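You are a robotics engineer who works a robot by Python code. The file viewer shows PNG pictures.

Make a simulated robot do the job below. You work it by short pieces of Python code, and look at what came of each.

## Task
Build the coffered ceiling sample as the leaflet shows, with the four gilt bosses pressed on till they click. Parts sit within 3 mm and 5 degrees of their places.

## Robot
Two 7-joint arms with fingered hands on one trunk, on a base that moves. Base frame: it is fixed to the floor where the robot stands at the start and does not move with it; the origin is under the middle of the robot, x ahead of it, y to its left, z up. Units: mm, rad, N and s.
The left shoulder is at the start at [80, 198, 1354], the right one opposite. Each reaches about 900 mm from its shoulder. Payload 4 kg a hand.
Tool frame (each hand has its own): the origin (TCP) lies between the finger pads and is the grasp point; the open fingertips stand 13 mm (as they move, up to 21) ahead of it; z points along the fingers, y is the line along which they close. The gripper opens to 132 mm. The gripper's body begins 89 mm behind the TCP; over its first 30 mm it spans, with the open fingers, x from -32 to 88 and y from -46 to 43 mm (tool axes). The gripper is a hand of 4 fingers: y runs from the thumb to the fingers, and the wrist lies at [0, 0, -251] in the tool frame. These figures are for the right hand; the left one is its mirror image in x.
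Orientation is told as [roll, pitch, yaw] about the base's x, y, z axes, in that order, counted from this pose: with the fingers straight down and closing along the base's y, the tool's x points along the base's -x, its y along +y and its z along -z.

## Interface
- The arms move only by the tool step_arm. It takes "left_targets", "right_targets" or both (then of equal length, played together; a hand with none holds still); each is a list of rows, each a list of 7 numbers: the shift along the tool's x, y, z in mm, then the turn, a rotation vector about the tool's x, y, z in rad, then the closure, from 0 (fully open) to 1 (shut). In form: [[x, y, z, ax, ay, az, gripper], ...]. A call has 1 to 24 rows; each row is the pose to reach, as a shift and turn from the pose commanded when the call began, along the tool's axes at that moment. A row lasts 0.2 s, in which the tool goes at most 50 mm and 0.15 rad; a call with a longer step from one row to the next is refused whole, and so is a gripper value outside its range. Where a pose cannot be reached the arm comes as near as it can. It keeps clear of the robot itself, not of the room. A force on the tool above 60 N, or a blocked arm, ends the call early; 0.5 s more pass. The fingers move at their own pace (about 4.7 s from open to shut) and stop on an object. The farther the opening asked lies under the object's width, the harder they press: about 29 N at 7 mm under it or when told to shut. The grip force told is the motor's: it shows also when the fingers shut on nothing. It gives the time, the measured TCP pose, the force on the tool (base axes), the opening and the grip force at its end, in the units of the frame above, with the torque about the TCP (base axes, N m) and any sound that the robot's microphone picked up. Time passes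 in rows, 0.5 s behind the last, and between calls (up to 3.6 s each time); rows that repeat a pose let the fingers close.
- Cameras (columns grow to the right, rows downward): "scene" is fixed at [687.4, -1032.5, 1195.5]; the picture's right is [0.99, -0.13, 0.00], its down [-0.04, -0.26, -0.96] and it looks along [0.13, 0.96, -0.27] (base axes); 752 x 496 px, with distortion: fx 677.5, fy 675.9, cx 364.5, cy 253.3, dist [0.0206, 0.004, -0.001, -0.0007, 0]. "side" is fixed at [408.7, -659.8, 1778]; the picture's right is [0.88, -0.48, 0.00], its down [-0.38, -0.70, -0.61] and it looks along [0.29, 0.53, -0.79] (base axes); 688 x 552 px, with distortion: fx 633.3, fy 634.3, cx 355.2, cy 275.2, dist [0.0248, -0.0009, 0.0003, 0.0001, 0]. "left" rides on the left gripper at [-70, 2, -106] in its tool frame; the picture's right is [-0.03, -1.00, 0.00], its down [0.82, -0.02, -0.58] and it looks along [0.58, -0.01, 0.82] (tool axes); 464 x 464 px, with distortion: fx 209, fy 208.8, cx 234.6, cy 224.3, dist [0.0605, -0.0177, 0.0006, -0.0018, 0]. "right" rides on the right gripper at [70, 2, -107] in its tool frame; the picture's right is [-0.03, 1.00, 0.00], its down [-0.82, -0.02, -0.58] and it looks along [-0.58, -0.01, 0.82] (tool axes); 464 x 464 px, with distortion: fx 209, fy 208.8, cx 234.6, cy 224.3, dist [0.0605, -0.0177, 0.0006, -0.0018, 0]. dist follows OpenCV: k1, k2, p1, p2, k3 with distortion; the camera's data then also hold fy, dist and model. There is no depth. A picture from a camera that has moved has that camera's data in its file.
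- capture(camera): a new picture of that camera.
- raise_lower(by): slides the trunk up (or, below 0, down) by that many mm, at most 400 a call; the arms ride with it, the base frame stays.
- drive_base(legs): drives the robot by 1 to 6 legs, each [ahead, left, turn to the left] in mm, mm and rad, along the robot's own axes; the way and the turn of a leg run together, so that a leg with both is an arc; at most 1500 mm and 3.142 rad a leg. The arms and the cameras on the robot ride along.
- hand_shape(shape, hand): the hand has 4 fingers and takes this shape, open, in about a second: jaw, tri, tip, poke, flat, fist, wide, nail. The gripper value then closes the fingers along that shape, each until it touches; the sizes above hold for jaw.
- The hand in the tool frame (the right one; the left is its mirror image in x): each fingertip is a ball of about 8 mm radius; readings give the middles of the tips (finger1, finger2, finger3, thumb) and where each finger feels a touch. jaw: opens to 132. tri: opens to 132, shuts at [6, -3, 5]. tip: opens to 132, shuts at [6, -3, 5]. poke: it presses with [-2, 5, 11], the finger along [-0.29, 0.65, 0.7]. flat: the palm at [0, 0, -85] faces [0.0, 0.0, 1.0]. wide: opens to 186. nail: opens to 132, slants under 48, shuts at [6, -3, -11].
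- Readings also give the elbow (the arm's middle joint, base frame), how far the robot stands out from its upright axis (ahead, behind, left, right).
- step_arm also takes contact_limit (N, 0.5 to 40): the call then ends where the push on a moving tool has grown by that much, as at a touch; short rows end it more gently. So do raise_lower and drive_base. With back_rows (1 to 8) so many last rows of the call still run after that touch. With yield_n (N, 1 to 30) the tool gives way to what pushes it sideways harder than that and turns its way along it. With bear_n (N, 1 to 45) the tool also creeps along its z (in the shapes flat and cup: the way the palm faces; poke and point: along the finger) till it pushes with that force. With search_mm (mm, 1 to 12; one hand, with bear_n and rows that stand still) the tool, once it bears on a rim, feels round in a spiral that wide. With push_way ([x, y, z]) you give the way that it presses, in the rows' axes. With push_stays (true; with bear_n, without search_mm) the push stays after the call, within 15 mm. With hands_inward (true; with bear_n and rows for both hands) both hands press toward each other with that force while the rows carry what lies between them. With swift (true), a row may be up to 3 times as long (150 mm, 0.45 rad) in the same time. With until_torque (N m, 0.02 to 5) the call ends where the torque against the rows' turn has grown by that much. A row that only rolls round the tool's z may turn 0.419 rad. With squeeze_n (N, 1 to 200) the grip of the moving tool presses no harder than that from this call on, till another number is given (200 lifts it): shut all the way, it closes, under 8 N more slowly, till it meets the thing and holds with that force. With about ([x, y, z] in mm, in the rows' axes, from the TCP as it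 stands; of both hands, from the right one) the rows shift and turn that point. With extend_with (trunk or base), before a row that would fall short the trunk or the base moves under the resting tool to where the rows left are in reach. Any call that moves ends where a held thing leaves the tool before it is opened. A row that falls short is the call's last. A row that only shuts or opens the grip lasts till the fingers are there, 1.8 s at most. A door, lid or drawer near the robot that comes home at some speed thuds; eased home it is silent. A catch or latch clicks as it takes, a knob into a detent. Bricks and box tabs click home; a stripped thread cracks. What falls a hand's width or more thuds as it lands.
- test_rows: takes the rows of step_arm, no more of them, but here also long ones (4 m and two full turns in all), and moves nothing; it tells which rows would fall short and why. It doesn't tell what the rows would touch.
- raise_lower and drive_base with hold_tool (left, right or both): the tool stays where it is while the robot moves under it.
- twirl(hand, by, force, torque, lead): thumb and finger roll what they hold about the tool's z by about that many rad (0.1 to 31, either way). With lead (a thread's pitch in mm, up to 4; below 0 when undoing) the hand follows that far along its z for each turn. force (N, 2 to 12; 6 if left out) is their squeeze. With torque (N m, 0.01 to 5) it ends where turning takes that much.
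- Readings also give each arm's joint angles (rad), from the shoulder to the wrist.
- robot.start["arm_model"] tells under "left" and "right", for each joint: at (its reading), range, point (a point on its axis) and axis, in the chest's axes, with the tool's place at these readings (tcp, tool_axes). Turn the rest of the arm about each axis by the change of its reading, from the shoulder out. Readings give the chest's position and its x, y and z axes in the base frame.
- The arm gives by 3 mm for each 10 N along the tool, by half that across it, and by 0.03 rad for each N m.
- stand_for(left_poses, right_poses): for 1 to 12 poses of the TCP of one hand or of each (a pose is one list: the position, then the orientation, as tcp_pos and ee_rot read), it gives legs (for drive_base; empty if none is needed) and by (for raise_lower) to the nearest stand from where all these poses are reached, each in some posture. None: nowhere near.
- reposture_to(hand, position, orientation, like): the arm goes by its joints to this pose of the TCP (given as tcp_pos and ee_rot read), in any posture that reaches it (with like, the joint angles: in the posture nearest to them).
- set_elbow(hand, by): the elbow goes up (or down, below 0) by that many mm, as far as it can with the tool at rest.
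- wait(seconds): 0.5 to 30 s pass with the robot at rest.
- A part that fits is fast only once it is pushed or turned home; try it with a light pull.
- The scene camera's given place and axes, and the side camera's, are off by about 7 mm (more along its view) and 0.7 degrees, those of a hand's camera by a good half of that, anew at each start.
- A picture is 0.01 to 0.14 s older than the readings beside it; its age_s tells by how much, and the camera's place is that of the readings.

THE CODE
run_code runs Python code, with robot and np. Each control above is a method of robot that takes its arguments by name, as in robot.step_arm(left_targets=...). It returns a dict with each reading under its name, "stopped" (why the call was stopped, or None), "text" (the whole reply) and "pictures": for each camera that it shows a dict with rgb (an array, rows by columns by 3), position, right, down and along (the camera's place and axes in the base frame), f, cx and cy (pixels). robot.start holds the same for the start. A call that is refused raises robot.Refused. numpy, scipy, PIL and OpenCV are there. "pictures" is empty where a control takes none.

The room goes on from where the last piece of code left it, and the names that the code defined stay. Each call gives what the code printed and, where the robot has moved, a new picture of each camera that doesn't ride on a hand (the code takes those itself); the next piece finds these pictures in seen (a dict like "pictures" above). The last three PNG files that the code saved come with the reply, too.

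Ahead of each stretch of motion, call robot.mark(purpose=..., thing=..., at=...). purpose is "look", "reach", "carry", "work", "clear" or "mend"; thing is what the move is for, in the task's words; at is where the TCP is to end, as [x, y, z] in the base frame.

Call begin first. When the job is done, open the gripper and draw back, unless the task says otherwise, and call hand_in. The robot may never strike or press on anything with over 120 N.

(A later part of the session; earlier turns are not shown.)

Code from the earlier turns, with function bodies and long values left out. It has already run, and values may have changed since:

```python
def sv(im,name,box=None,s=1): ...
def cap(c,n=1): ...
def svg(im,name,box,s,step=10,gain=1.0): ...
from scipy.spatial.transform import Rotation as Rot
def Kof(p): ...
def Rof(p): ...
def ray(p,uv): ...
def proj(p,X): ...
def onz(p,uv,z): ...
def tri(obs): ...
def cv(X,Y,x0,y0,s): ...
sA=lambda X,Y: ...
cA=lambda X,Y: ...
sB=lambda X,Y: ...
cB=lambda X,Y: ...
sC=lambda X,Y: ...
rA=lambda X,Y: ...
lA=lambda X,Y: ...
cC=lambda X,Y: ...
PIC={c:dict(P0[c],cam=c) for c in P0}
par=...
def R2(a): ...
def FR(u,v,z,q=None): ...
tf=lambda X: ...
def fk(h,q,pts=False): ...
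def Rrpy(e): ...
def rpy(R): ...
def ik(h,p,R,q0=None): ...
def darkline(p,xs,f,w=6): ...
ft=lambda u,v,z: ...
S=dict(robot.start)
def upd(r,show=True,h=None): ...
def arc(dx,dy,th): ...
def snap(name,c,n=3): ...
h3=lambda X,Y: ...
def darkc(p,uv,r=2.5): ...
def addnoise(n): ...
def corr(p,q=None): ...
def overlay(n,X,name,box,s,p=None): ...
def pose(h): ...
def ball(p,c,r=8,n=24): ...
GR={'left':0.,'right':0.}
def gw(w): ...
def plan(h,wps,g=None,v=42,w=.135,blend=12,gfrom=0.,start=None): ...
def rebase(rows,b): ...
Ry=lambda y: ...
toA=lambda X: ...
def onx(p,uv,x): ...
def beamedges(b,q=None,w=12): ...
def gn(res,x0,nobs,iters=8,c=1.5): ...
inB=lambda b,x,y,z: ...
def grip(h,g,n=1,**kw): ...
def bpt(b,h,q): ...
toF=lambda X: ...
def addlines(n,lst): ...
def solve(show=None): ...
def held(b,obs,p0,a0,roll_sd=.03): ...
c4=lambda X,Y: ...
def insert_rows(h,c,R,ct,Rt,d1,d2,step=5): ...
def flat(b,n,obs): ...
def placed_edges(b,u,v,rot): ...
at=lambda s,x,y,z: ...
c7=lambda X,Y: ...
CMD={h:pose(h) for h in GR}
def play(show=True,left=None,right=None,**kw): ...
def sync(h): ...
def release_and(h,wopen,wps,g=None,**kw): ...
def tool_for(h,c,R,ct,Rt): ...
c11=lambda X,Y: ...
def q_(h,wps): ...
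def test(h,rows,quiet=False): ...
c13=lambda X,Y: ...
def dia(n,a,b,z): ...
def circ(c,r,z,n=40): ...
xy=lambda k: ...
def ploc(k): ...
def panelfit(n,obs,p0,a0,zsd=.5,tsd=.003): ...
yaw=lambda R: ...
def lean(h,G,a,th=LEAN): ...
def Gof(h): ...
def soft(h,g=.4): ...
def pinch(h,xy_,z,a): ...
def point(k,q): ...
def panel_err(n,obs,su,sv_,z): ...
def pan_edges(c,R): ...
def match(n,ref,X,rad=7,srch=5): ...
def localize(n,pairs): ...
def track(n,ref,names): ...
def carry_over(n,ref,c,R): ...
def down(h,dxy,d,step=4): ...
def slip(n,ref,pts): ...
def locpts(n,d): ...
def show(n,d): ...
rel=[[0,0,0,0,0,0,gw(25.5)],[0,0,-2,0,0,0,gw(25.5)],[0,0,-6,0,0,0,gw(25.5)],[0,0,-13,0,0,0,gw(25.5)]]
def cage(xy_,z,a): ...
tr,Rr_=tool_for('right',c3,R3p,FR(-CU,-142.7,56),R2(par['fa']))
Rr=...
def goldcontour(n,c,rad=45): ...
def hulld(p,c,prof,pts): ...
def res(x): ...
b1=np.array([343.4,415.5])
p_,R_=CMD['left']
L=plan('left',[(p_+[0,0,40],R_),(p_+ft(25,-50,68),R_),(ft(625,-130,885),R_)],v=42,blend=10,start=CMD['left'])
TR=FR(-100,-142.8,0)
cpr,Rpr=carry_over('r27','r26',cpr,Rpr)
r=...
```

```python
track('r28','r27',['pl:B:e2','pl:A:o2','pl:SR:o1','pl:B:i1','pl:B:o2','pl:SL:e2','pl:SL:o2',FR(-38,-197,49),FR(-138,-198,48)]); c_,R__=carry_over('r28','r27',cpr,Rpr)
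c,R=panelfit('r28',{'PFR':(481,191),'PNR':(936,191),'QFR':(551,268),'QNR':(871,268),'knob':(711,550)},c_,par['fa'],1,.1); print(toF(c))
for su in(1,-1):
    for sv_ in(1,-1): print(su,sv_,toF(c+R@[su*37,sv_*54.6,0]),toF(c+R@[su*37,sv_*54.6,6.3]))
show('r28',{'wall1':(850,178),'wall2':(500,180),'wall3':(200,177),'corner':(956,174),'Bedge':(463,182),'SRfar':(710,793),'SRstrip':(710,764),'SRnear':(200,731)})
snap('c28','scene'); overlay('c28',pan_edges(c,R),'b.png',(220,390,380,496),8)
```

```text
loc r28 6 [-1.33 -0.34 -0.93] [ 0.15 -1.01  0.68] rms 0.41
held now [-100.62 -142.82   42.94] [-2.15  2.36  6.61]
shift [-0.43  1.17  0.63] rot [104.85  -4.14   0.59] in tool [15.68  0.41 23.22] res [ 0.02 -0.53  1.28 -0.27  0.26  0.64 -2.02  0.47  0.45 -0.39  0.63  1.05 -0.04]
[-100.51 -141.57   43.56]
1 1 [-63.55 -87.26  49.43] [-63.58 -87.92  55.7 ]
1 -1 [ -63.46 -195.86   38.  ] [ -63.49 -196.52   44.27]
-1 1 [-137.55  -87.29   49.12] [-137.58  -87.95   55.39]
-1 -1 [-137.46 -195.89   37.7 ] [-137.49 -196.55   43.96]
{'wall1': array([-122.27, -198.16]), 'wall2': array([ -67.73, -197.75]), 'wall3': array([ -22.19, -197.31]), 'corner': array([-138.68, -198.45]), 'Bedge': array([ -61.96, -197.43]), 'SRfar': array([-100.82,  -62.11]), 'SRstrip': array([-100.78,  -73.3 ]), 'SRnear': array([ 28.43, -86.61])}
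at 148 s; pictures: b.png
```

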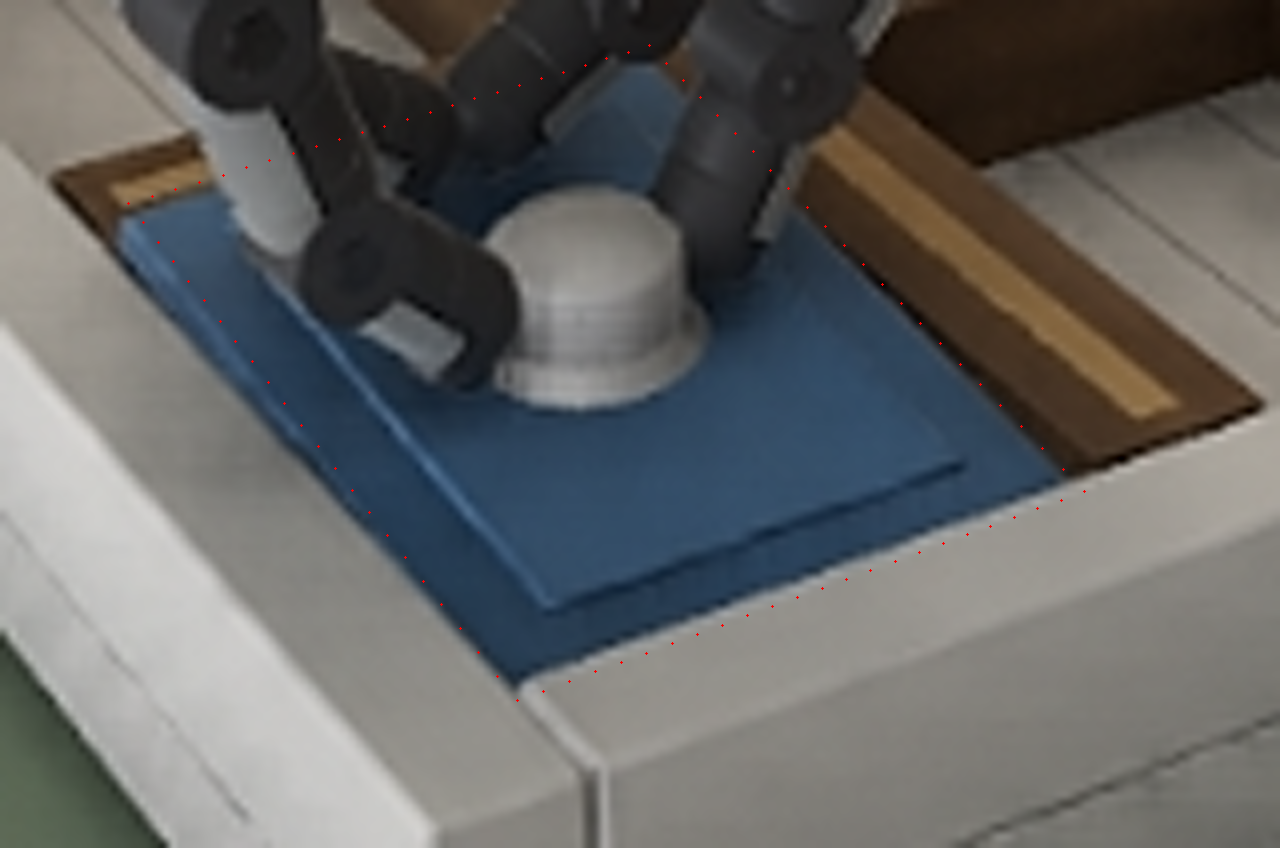

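```python
robot.mark(purpose='mend',thing='fourth blue panel',at=[*map(float,tr[:2]),844])
def rows_for(h,c,R,targets):
    p_,R_=pose(h); rows=[]
    for ct,Rt in targets:
        p,Rn=tool_for(h,c,R,ct,Rt); rows.append([*map(float,R_.T@(p-p_)),*map(float,Rot.from_matrix(R_.T@Rn).as_rotvec()),GR[h]])
    return rows
tilt=lambda a:R2(par['fa'])@Rot.from_rotvec([a,0,0]).as_matrix()
r=play(right=rows_for('right',c,R,[(FR(-99.7,-142.6,44),tilt(.1)),(FR(-99.7,-142.7,44),tilt(.09)),(FR(-99.7,-142.7,43.5),tilt(.07)),(FR(-99.7,-142.6,42.5),tilt(.05))]),contact_limit=4)
snap('r29','right'); e=slip('r29','r28',[(551,268),(871,268)])
sv(PIC['r29'],'a.png',(0,0,464,370),3); snap('c29','scene'); sv(PIC['c29'],'b.png',(220,390,380,496),8)
```

```text
right pos [683.1, -422.7, 861.8] tf [ 467.6  -653.19] rot [0.015, 0.058, 2.032] F [-0.6, -0.3, -0.4] T [0.04, -0.01, -0.03] w 18.6 8.8
t 149.1 stopped None {'left_touch': [[-18.2, 13.8, 4.1], None, None, [-18.8, -13.6, 4.1]], 'right_touch': [[18.0, 12.3, 5.3], None, None, [18.9, -10.6, 5.0]], "right joints allow a turn about the tool's z of": [4.189, -2.269], 'stops so far': 2}
   meas-cmd [ 1.7   2.13 -0.74] [-6.77  3.85 -0.83]
slip px [(-1, -1), (2, 0)]
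at 149 s; pictures: scene, side, a.png, b.png
```

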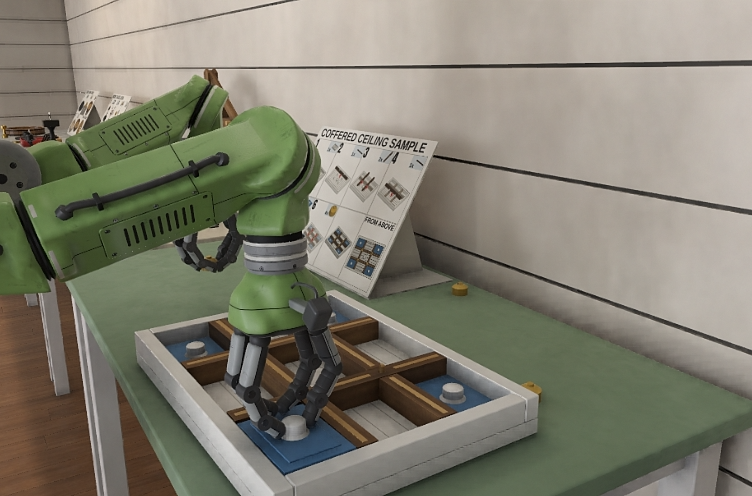

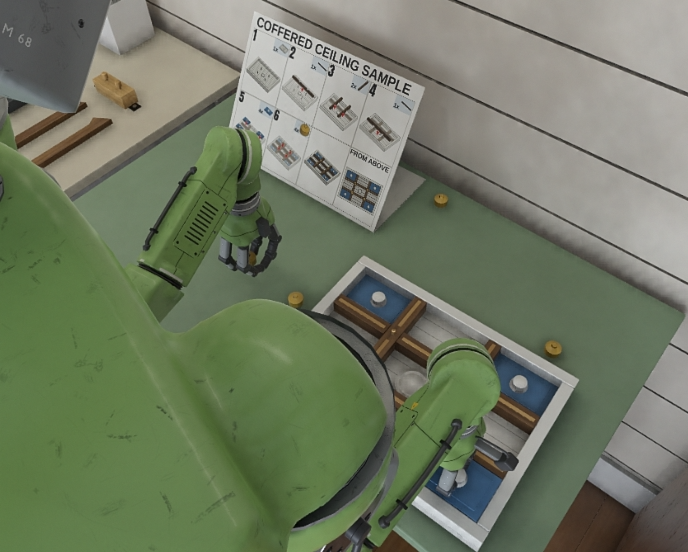

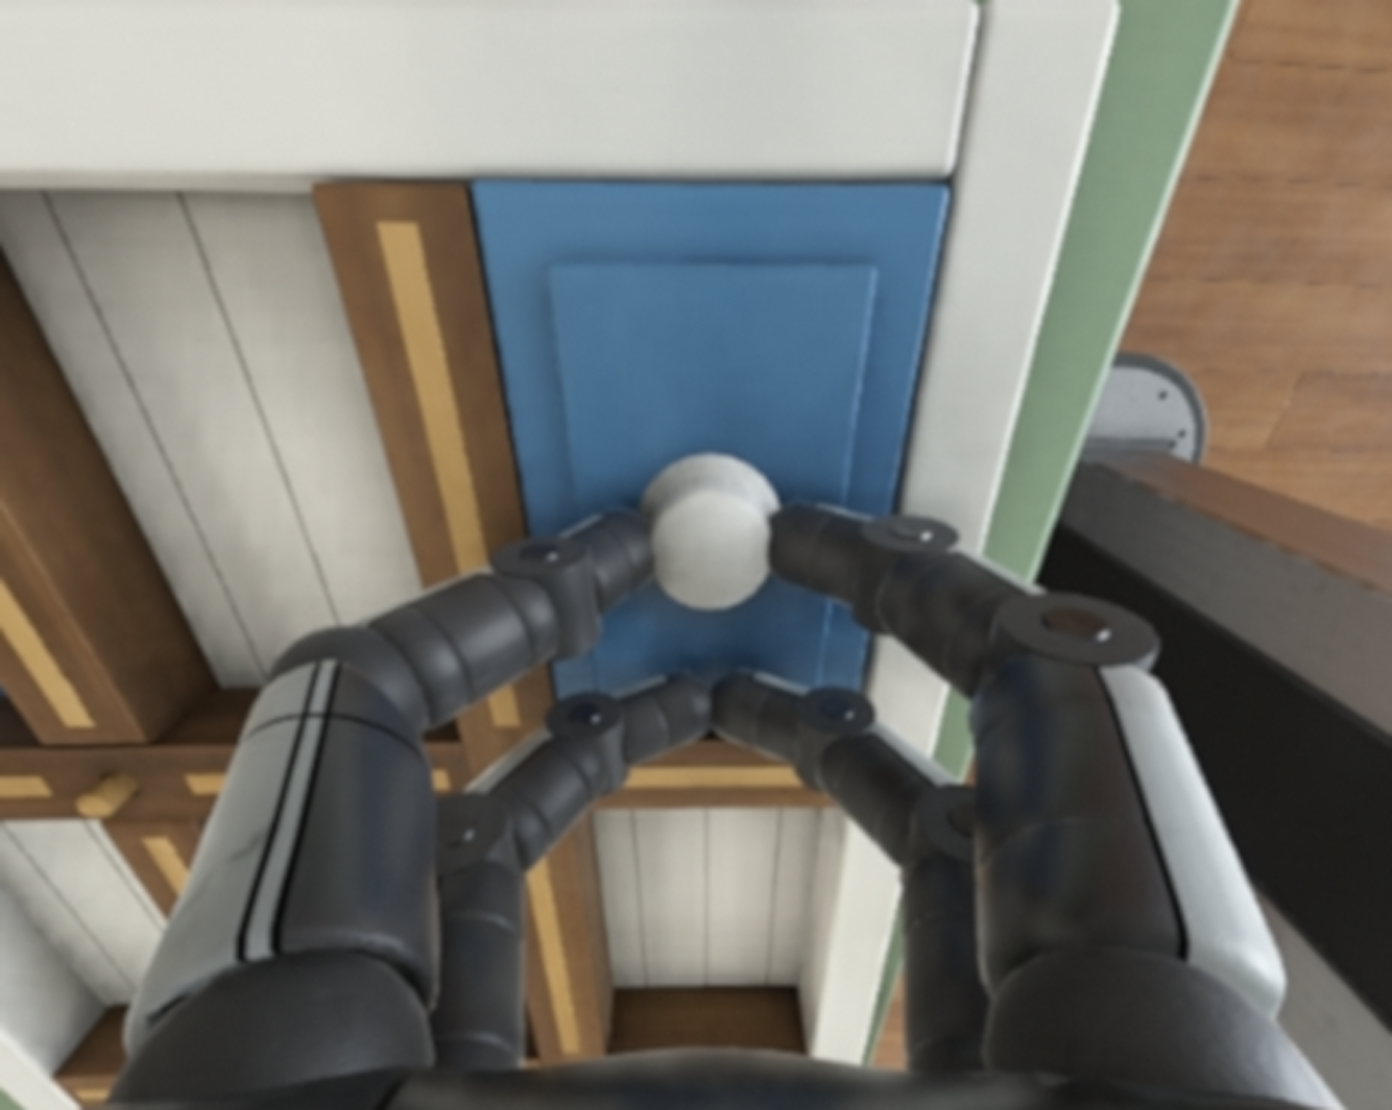

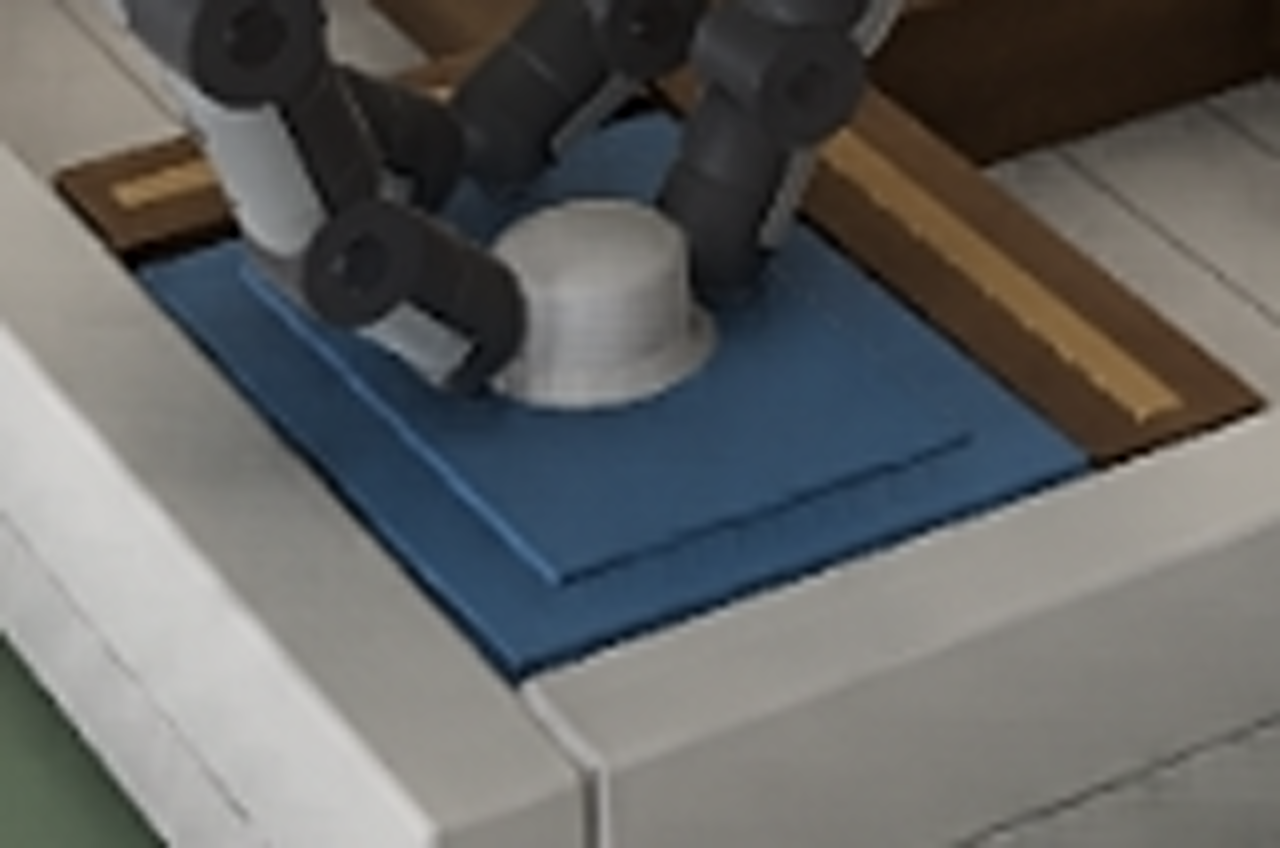

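```python
c,R=panelfit('r29',{'PFR':(471,181),'PNR':(950,185),'QFR':(548,264),'QNR':(878,266),'knob':(711,551)},FR(-100,-142.5,42),par['fa'],1,.1); e=toF(c); print(e)
t0=Rot.from_matrix(R2(-par['fa'])@R).as_rotvec()[0]
robot.mark(purpose='carry',thing='fourth blue panel',at=[*map(float,tr[:2]),844])
r=play(right=rows_for('right',c,R,[(c-[0,0,d],R@Rot.from_rotvec([-t0*min(1,d/8),0,0]).as_matrix()) for d in np.linspace(0,e[2]-21.3,7)[1:]]),contact_limit=4)
snap('r30','right'); print(toF(pose('right')[0])); slip('r30','r29',[(548,264),(878,266)]); sv(PIC['r30'],'a.png',(0,0,464,370),3)
```

```text
shift [-0.04 -2.28 -0.82] rot [-56.31   0.03  -5.37] in tool [17.75  1.09 23.89] res [ 1.21 -0.96  0.27 -0.86 -0.25  0.16 -1.8   0.26  0.56  1.84 -0.82 -0.56  0.  ]
[-101.   -144.55   41.18]
right pos [682.6, -422.3, 843.6] tf [ 467.29 -652.63] rot [0.01, -0.001, 2.032] F [-0.1, -0.6, 0.8] T [0.01, 0.02, 0.0] w 18.0 8.9
t 150.8 stopped None {'left_touch': [[-18.3, 13.0, 4.3], None, None, [-18.5, -13.9, 4.0]], 'right_touch': [[18.0, 11.9, 5.2], None, None, [17.9, -12.3, 4.7]], "right joints allow a turn about the tool's z of": [4.189, -2.094], 'stops so far': 2}
   meas-cmd [ 0.57  3.6  -0.09] [-2.83  2.03 -0.79]
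[-100.28 -124.84   45.78]
slip px [(-2, -1), (-3, -1)]
at 151 s; pictures: scene, side, a.png
```

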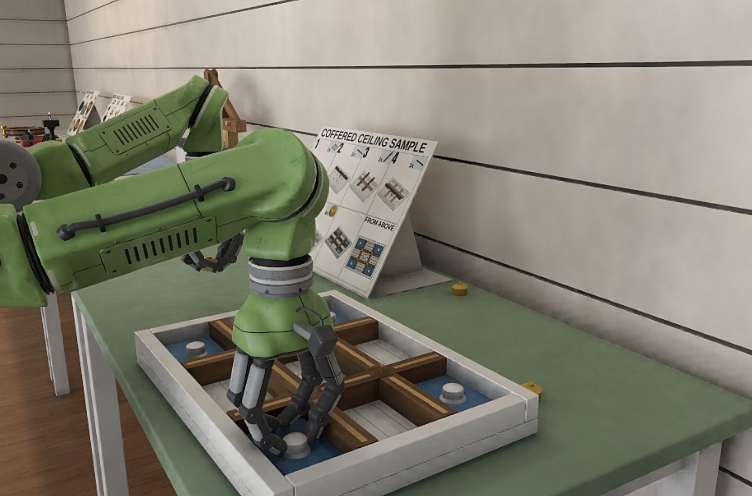

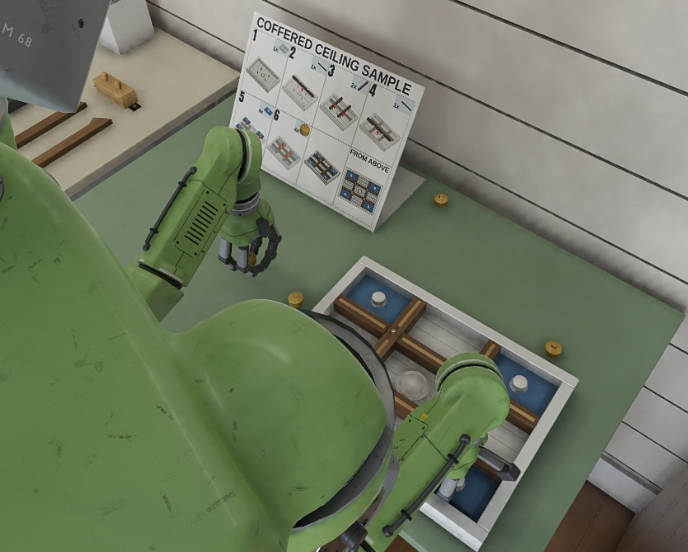

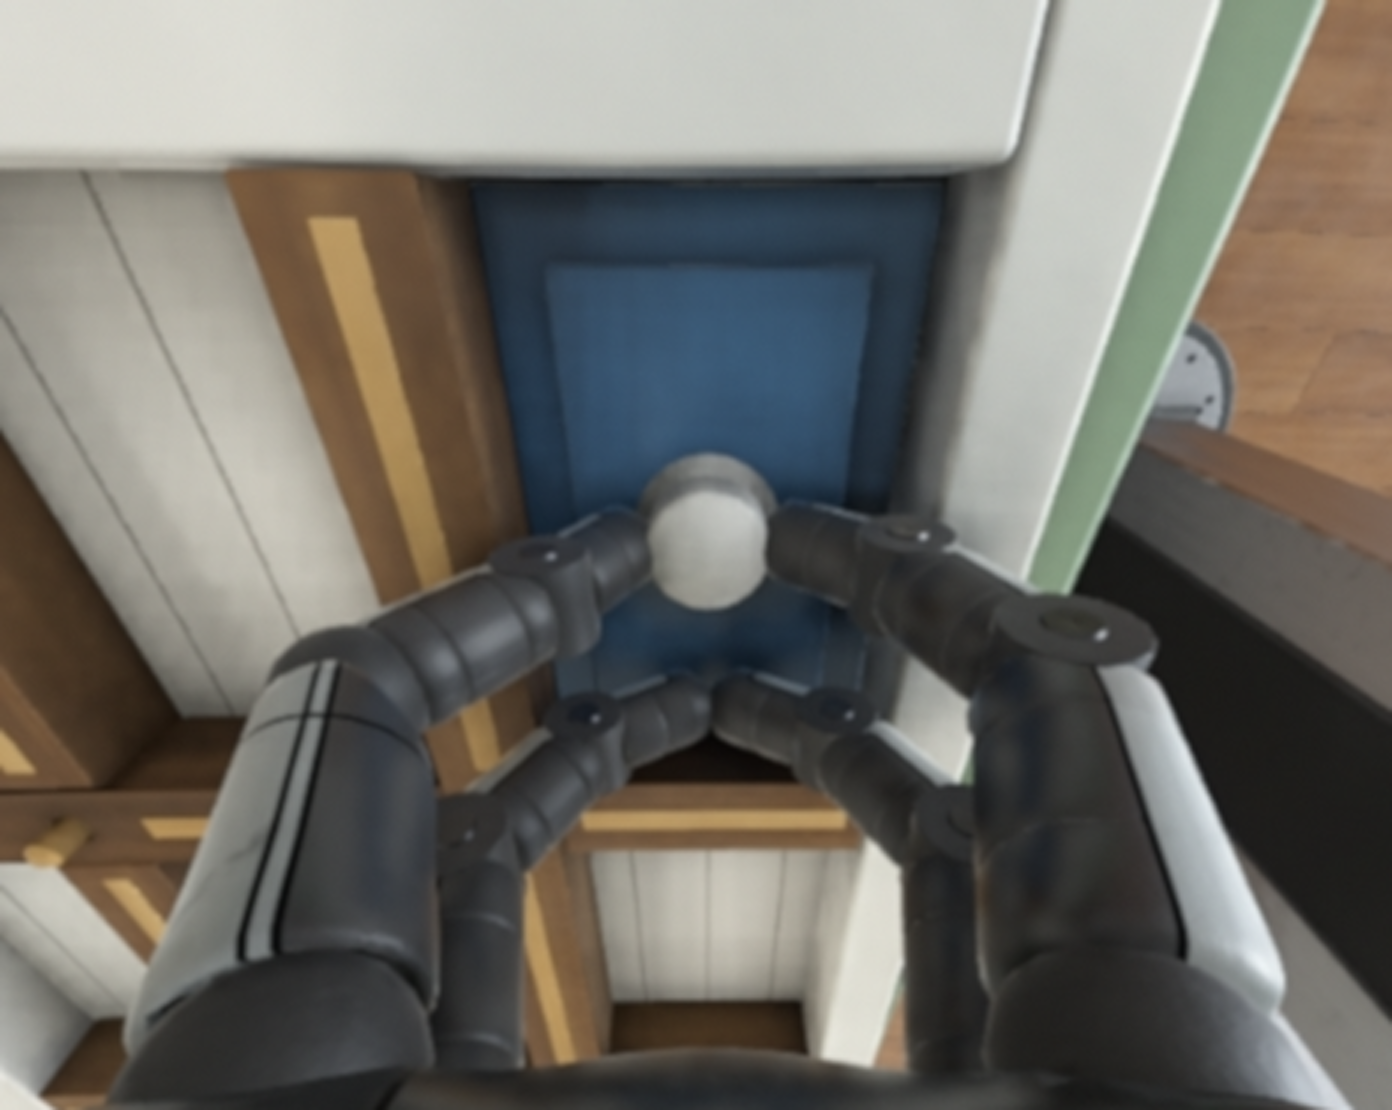

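```python
robot.mark(purpose='clear',thing='fourth blue panel',at=[683,-422,890])
r=play(right=rel); snap('r31','right')
if 'right_touch' not in r:
    soft('right',.8); sync('left'); b4=np.array([977.6,-318.0]); a4=par['fa']-np.pi/4
    p_,R_=CMD['right']; Rr=plan('right',[(p_+[0,0,35],R_),pinch('right',b4+ft(-15,0,0)[:2],888,a4),pinch('right',b4,838,a4)],g=gw(36),gfrom=20,v=34,blend=10,start=CMD['right'])
    pg=FR(50,75,0); L=plan('left',[pinch('left',pg+ft(-5,25,0)[:2],886,par['fa']),pinch('left',pg,877,par['fa'])],v=26,blend=8)
    if all(['every row' in test('left',L),'every row' in test('right',Rr+[Rr[-1][:2]+[Rr[-1][2]+26]+Rr[-1][3:]])]):
        robot.mark(purpose='carry',thing='first gilt boss',at=list(map(float,pinch('left',pg,862,par['fa'])[0])))
        play(left=L,right=Rr)
        snap('l32','left'); sv(PIC['l32'],'a.png',(0,0,464,370),3)
        snap('r32','right'); sv(PIC['r32'],'b.png',(0,0,464,370),3)
        snap('c32','scene'); sv(PIC['c32'],'c.png',(270,270,370,350),12)
```

```text
right pos [684.1, -422.1, 856.7] tf [ 468.75 -653.02] rot [0.008, -0.001, 2.032] F [-0.6, -0.2, -0.5] T [-0.03, -0.01, 0.07] w 23.7 0.1
t 152.9 stopped None {'left_touch': [[-18.1, 12.2, 4.4], None, None, [-17.9, -13.0, 4.1]], "right joints allow a turn about the tool's z of": [4.189, -2.094], 'stops so far': 2}
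   meas-cmd [1.98 3.79 0.01] [-1.94  0.24 -0.79]
Traceback (most recent call last):
  File "code70", line 7, in <module>
    pg=FR(50,75,0); L=plan('left',[pinch('left',pg+ft(-5,25,0)[:2],886,par['fa']),pinch('left',pg,877,par['fa'])],v=26,blend=8)
                                                ~~^~~~~~~~~~~~~~~~
ValueError: operands could not be broadcast together with shapes (3,) (2,)
at 153 s; pictures: scene, side
```

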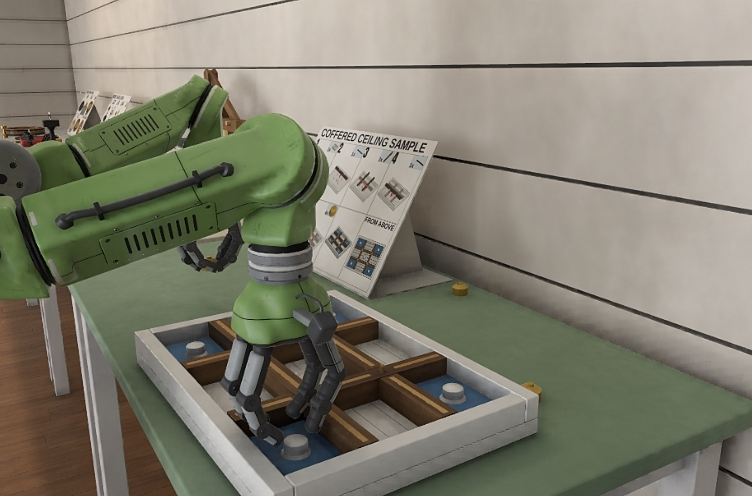

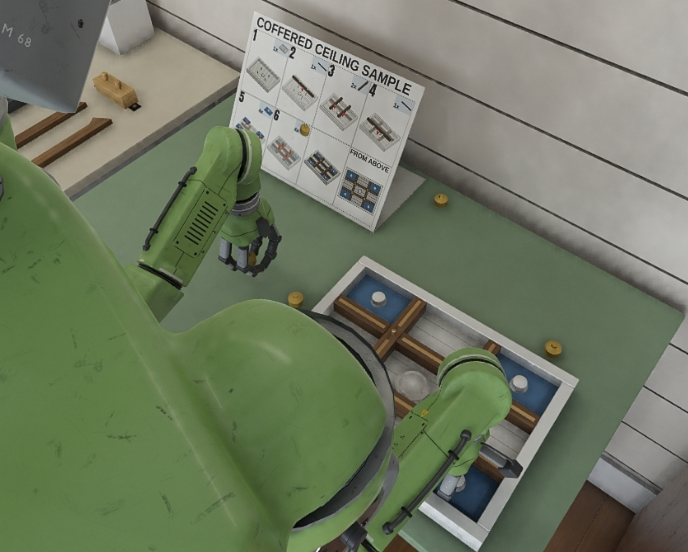

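```python
pg=FR(50,75,0); L=plan('left',[pinch('left',pg+ft(-5,25,0),886,par['fa']),pinch('left',pg,877,par['fa'])],v=26,blend=8)
if all(['every row' in test('left',L),'every row' in test('right',Rr+[Rr[-1][:2]+[Rr[-1][2]+26]+Rr[-1][3:]])]):
    robot.mark(purpose='carry',thing='first gilt boss',at=list(map(float,pinch('left',pg,862,par['fa'])[0])))
    play(left=L,right=Rr)
    snap('l32','left'); sv(PIC['l32'],'a.png',(0,0,464,370),3)
    snap('r32','right'); sv(PIC['r32'],'b.png',(0,0,464,370),3)
    snap('c32','scene'); sv(PIC['c32'],'c.png',(270,270,370,350),12)
```

```text
14 every row is in reach
15 every row is in reach
left pos [742.5, -194.2, 878.5] tf [ 610.42 -465.19] rot [0.002, 0.0, 2.007] F [0.7, -0.4, -0.6] T [-0.04, 0.05, -0.02] w 19.0 19.4
right pos [984.1, -301.2, 837.5] tf [ 792.17 -656.99] rot [0.003, 0.001, 1.222] F [0.0, 0.8, -0.1] T [0.02, 0.02, -0.04] w 35.5 0.0
t 157.0 stopped None {'left_touch': [[-17.9, 13.2, 3.7], None, None, [-18.2, -12.5, 4.1]], "left joints allow a turn about the tool's z of": [2.793, -3.316], "right joints allow a turn about the tool's z of": [2.793, -3.142], 'stops so far': 2}
   meas-cmd [ 0.92 -0.32  1.5 ] [-0.85  1.81 -1.77]
   meas-cmd [ 0.37 -0.12 -0.5 ] [ 0.08  3.16 -1.37]
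at 157 s; pictures: scene, side, a.png, b.png, c.png
```

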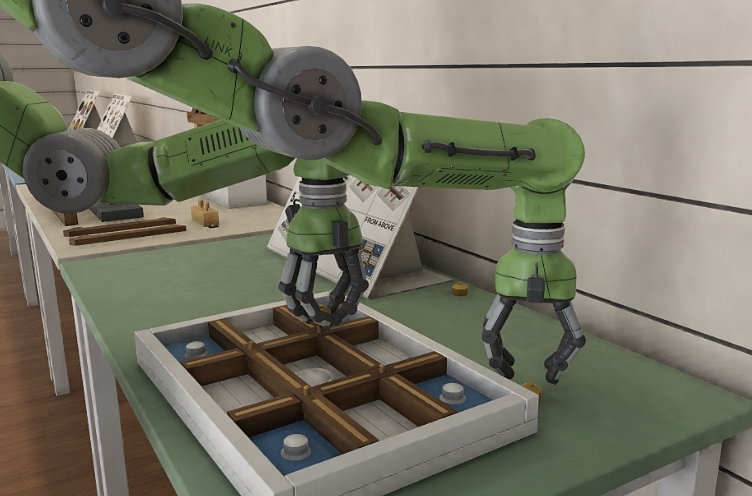

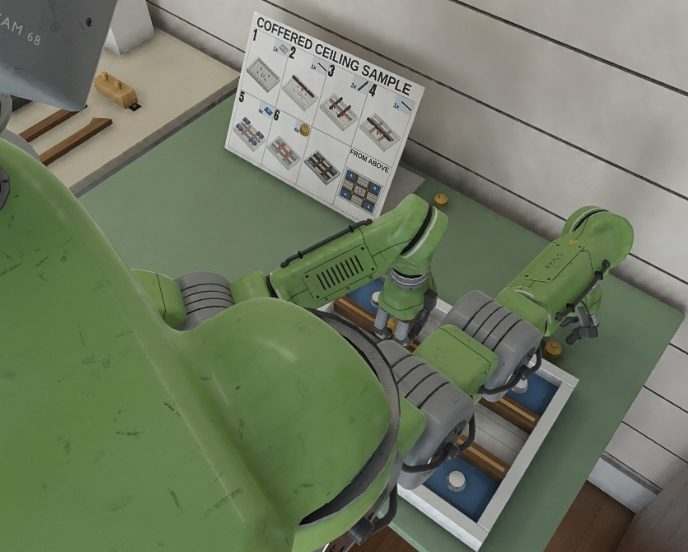

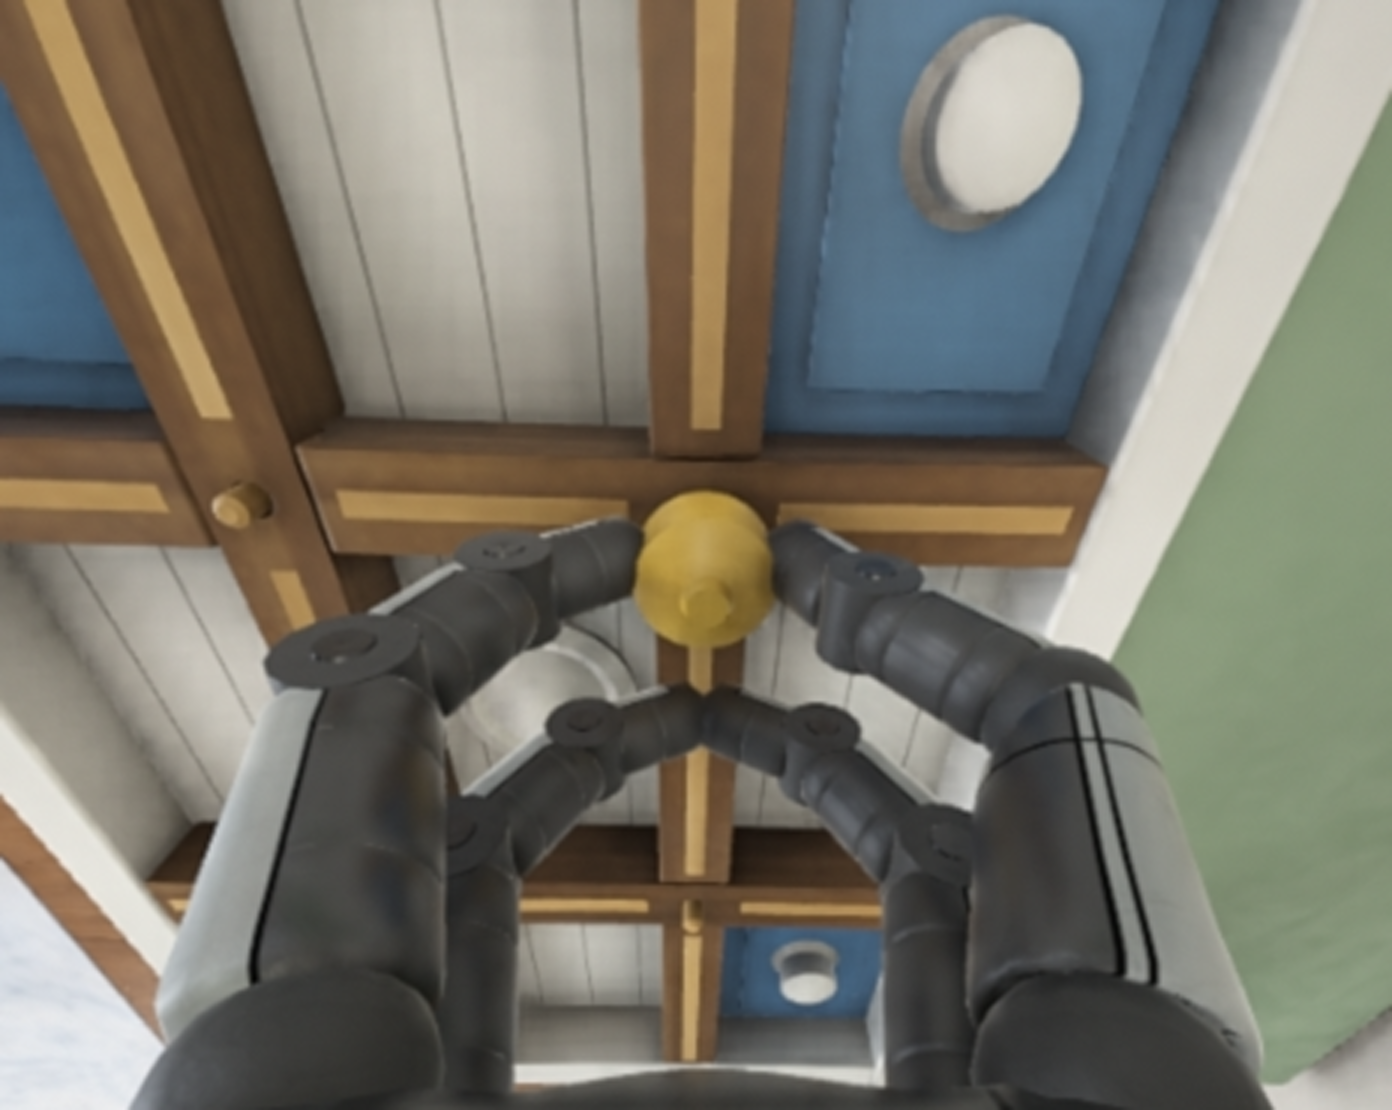

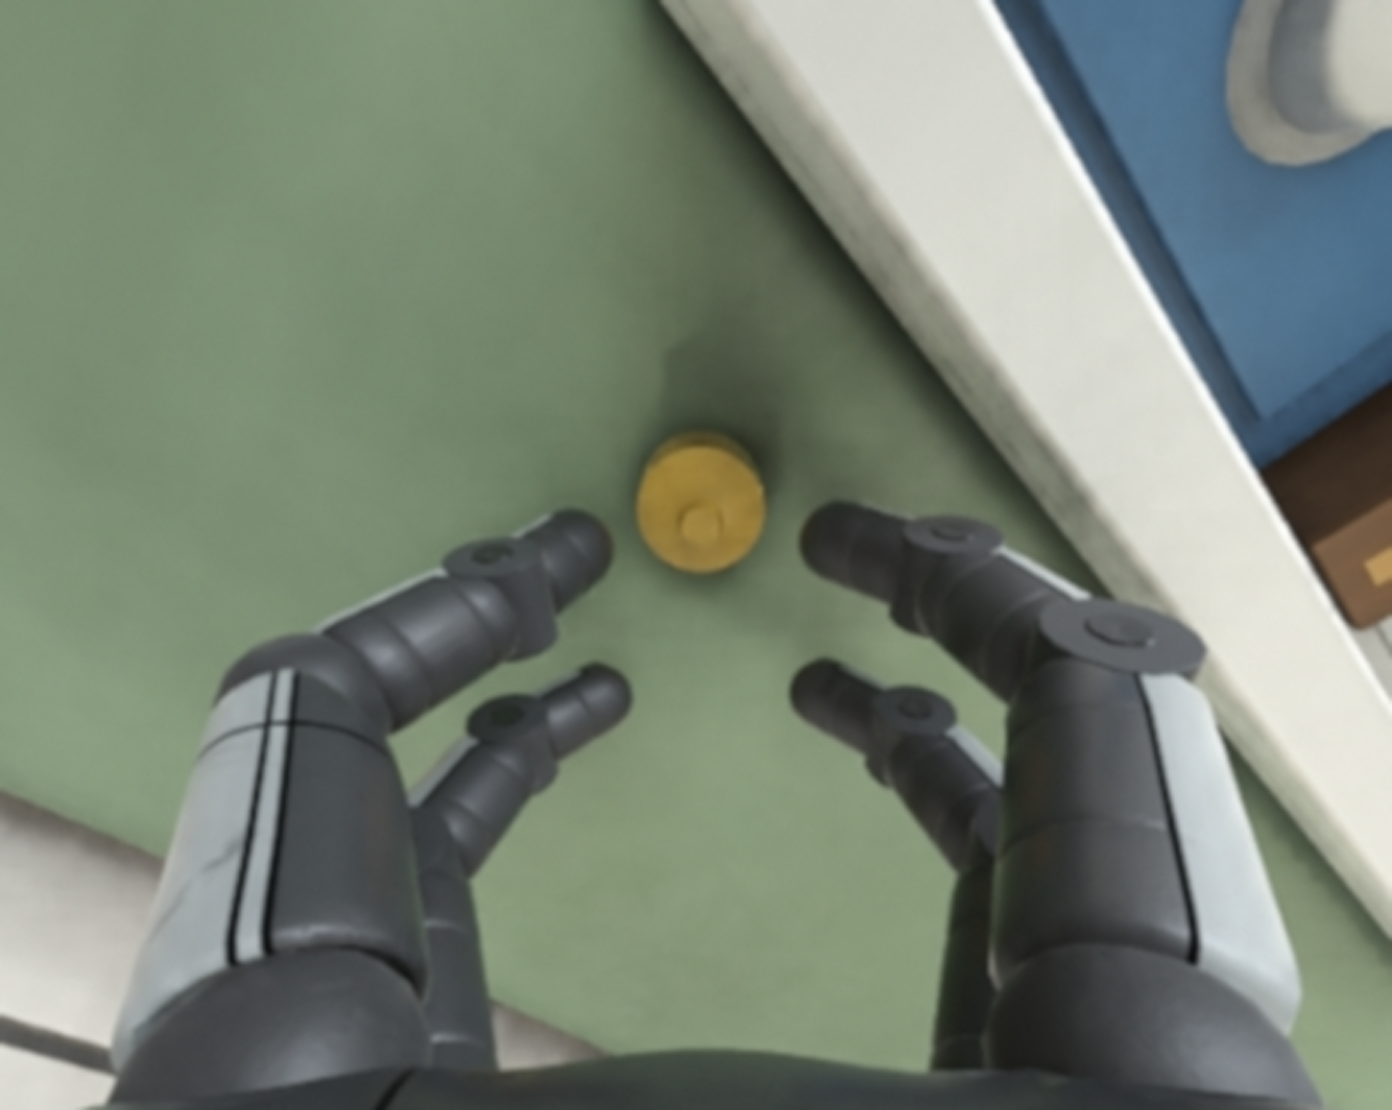

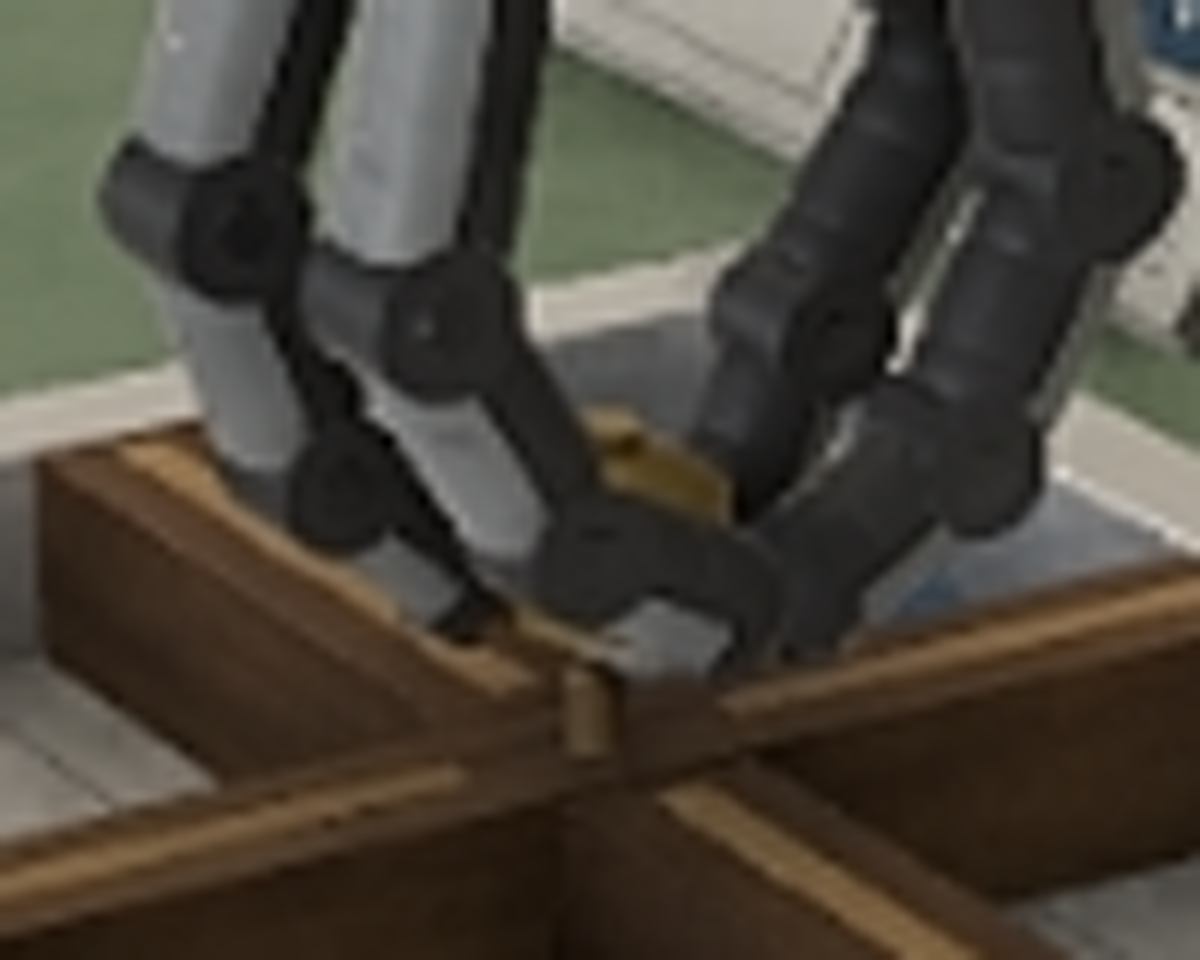

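```python
locpts('l32',{'pl:A:o1':(706,429),'pl:B:o1':(217,418),'pegNL_top':(229,510),'pl:SL:i2':(338,504),'pl:SL:o2':(163,498),'pl:SL:e1':(1070,520),'pl:B:i1':(282,570),'pl:A:i2':(694,875),'pegFR_top':(692,925),'pl:SR:i1':(648,906),'pl:SR:o1':(740,908)})
def boss_at(n,nub,top,bot,left,right,zt_=14.8):
    p=corr(PIC[n]); z0=(p['position']+Rof(p)@Rof(PIC[n]).T@(PIC[n]['tcp']+PIC[n]['R']@[0,0,zt_]-corr(dict(PIC[n],name=None))['position']))[2]
    a=onz(p,h3(*nub),z0+21); t=onz(p,h3(*top),z0); b=onz(p,h3(*bot),z0+12.4); d=(b-t)*[1,1,0]; d/=np.linalg.norm(d)
    m=(t+13.2*d+b-13.9*d)/2; s=(onz(p,h3(*left),z0+12.4)+onz(p,h3(*right),z0+12.4))/2
    c=s+d*((m-s)@d); c[2]=z0; print('nub',toF(a),'outline',toF(c),'len',np.linalg.norm((b-t)[:2])); return np.r_[(a[:2]+2*c[:2])/3,z0]
cb=boss_at('l32',(707,603),(705,490),(703,648),(635,577),(777,580))
def boss_rows(h,cb,pg,d1,d2):
    R_=pose(h)[1]; e=(pg-cb)*[1,1,0]
    return [[*map(float,R_.T@(e*min(1,(i+1)/2)-[0,0,z])),0,0,0,GR[h]] for i,z in enumerate([d1*.4,d1*.7,d1]+list(np.arange(d1+2,d2+.1,2)))]
if np.abs((pg-cb)[:2]).max()<4:
    h0=toF(cb)[2]-49; r=play(left=boss_rows('left',cb,pg,h0-11,h0+1),contact_limit=6); print(toF(pose('left')[0]))
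    snap('l33','left'); sv(PIC['l33'],'a.png',(100,100,370,300),5)
    snap('c33','scene'); sv(PIC['c33'],'c.png',(270,280,370,360),12)
```

```text
loc l32 11 [-0.06 -0.68 -0.28] [ 0.11 -0.7  -0.03] rms 0.37
nub [50.83 72.85 86.92] outline [50.66 72.25 65.92] len 29.084798467339212
left pos [741.0, -192.1, 862.5] tf [ 609.85 -462.68] rot [-0.003, 0.001, 2.007] F [0.0, 0.7, 4.5] T [0.1, -0.06, -0.03] w 19.5 20.1
t 159.3 stopped None {'left_touch': [[-18.0, 13.6, 3.7], None, None, [-18.2, -13.9, 6.5]], "left joints allow a turn about the tool's z of": [2.793, -3.316], 'stops so far': 2}
   meas-cmd [ 1.13 -0.24  3.42] [ 0.36 -3.14 -1.77]
[50.23 58.86 64.68]
at 159 s; pictures: scene, side, a.png, c.png
```

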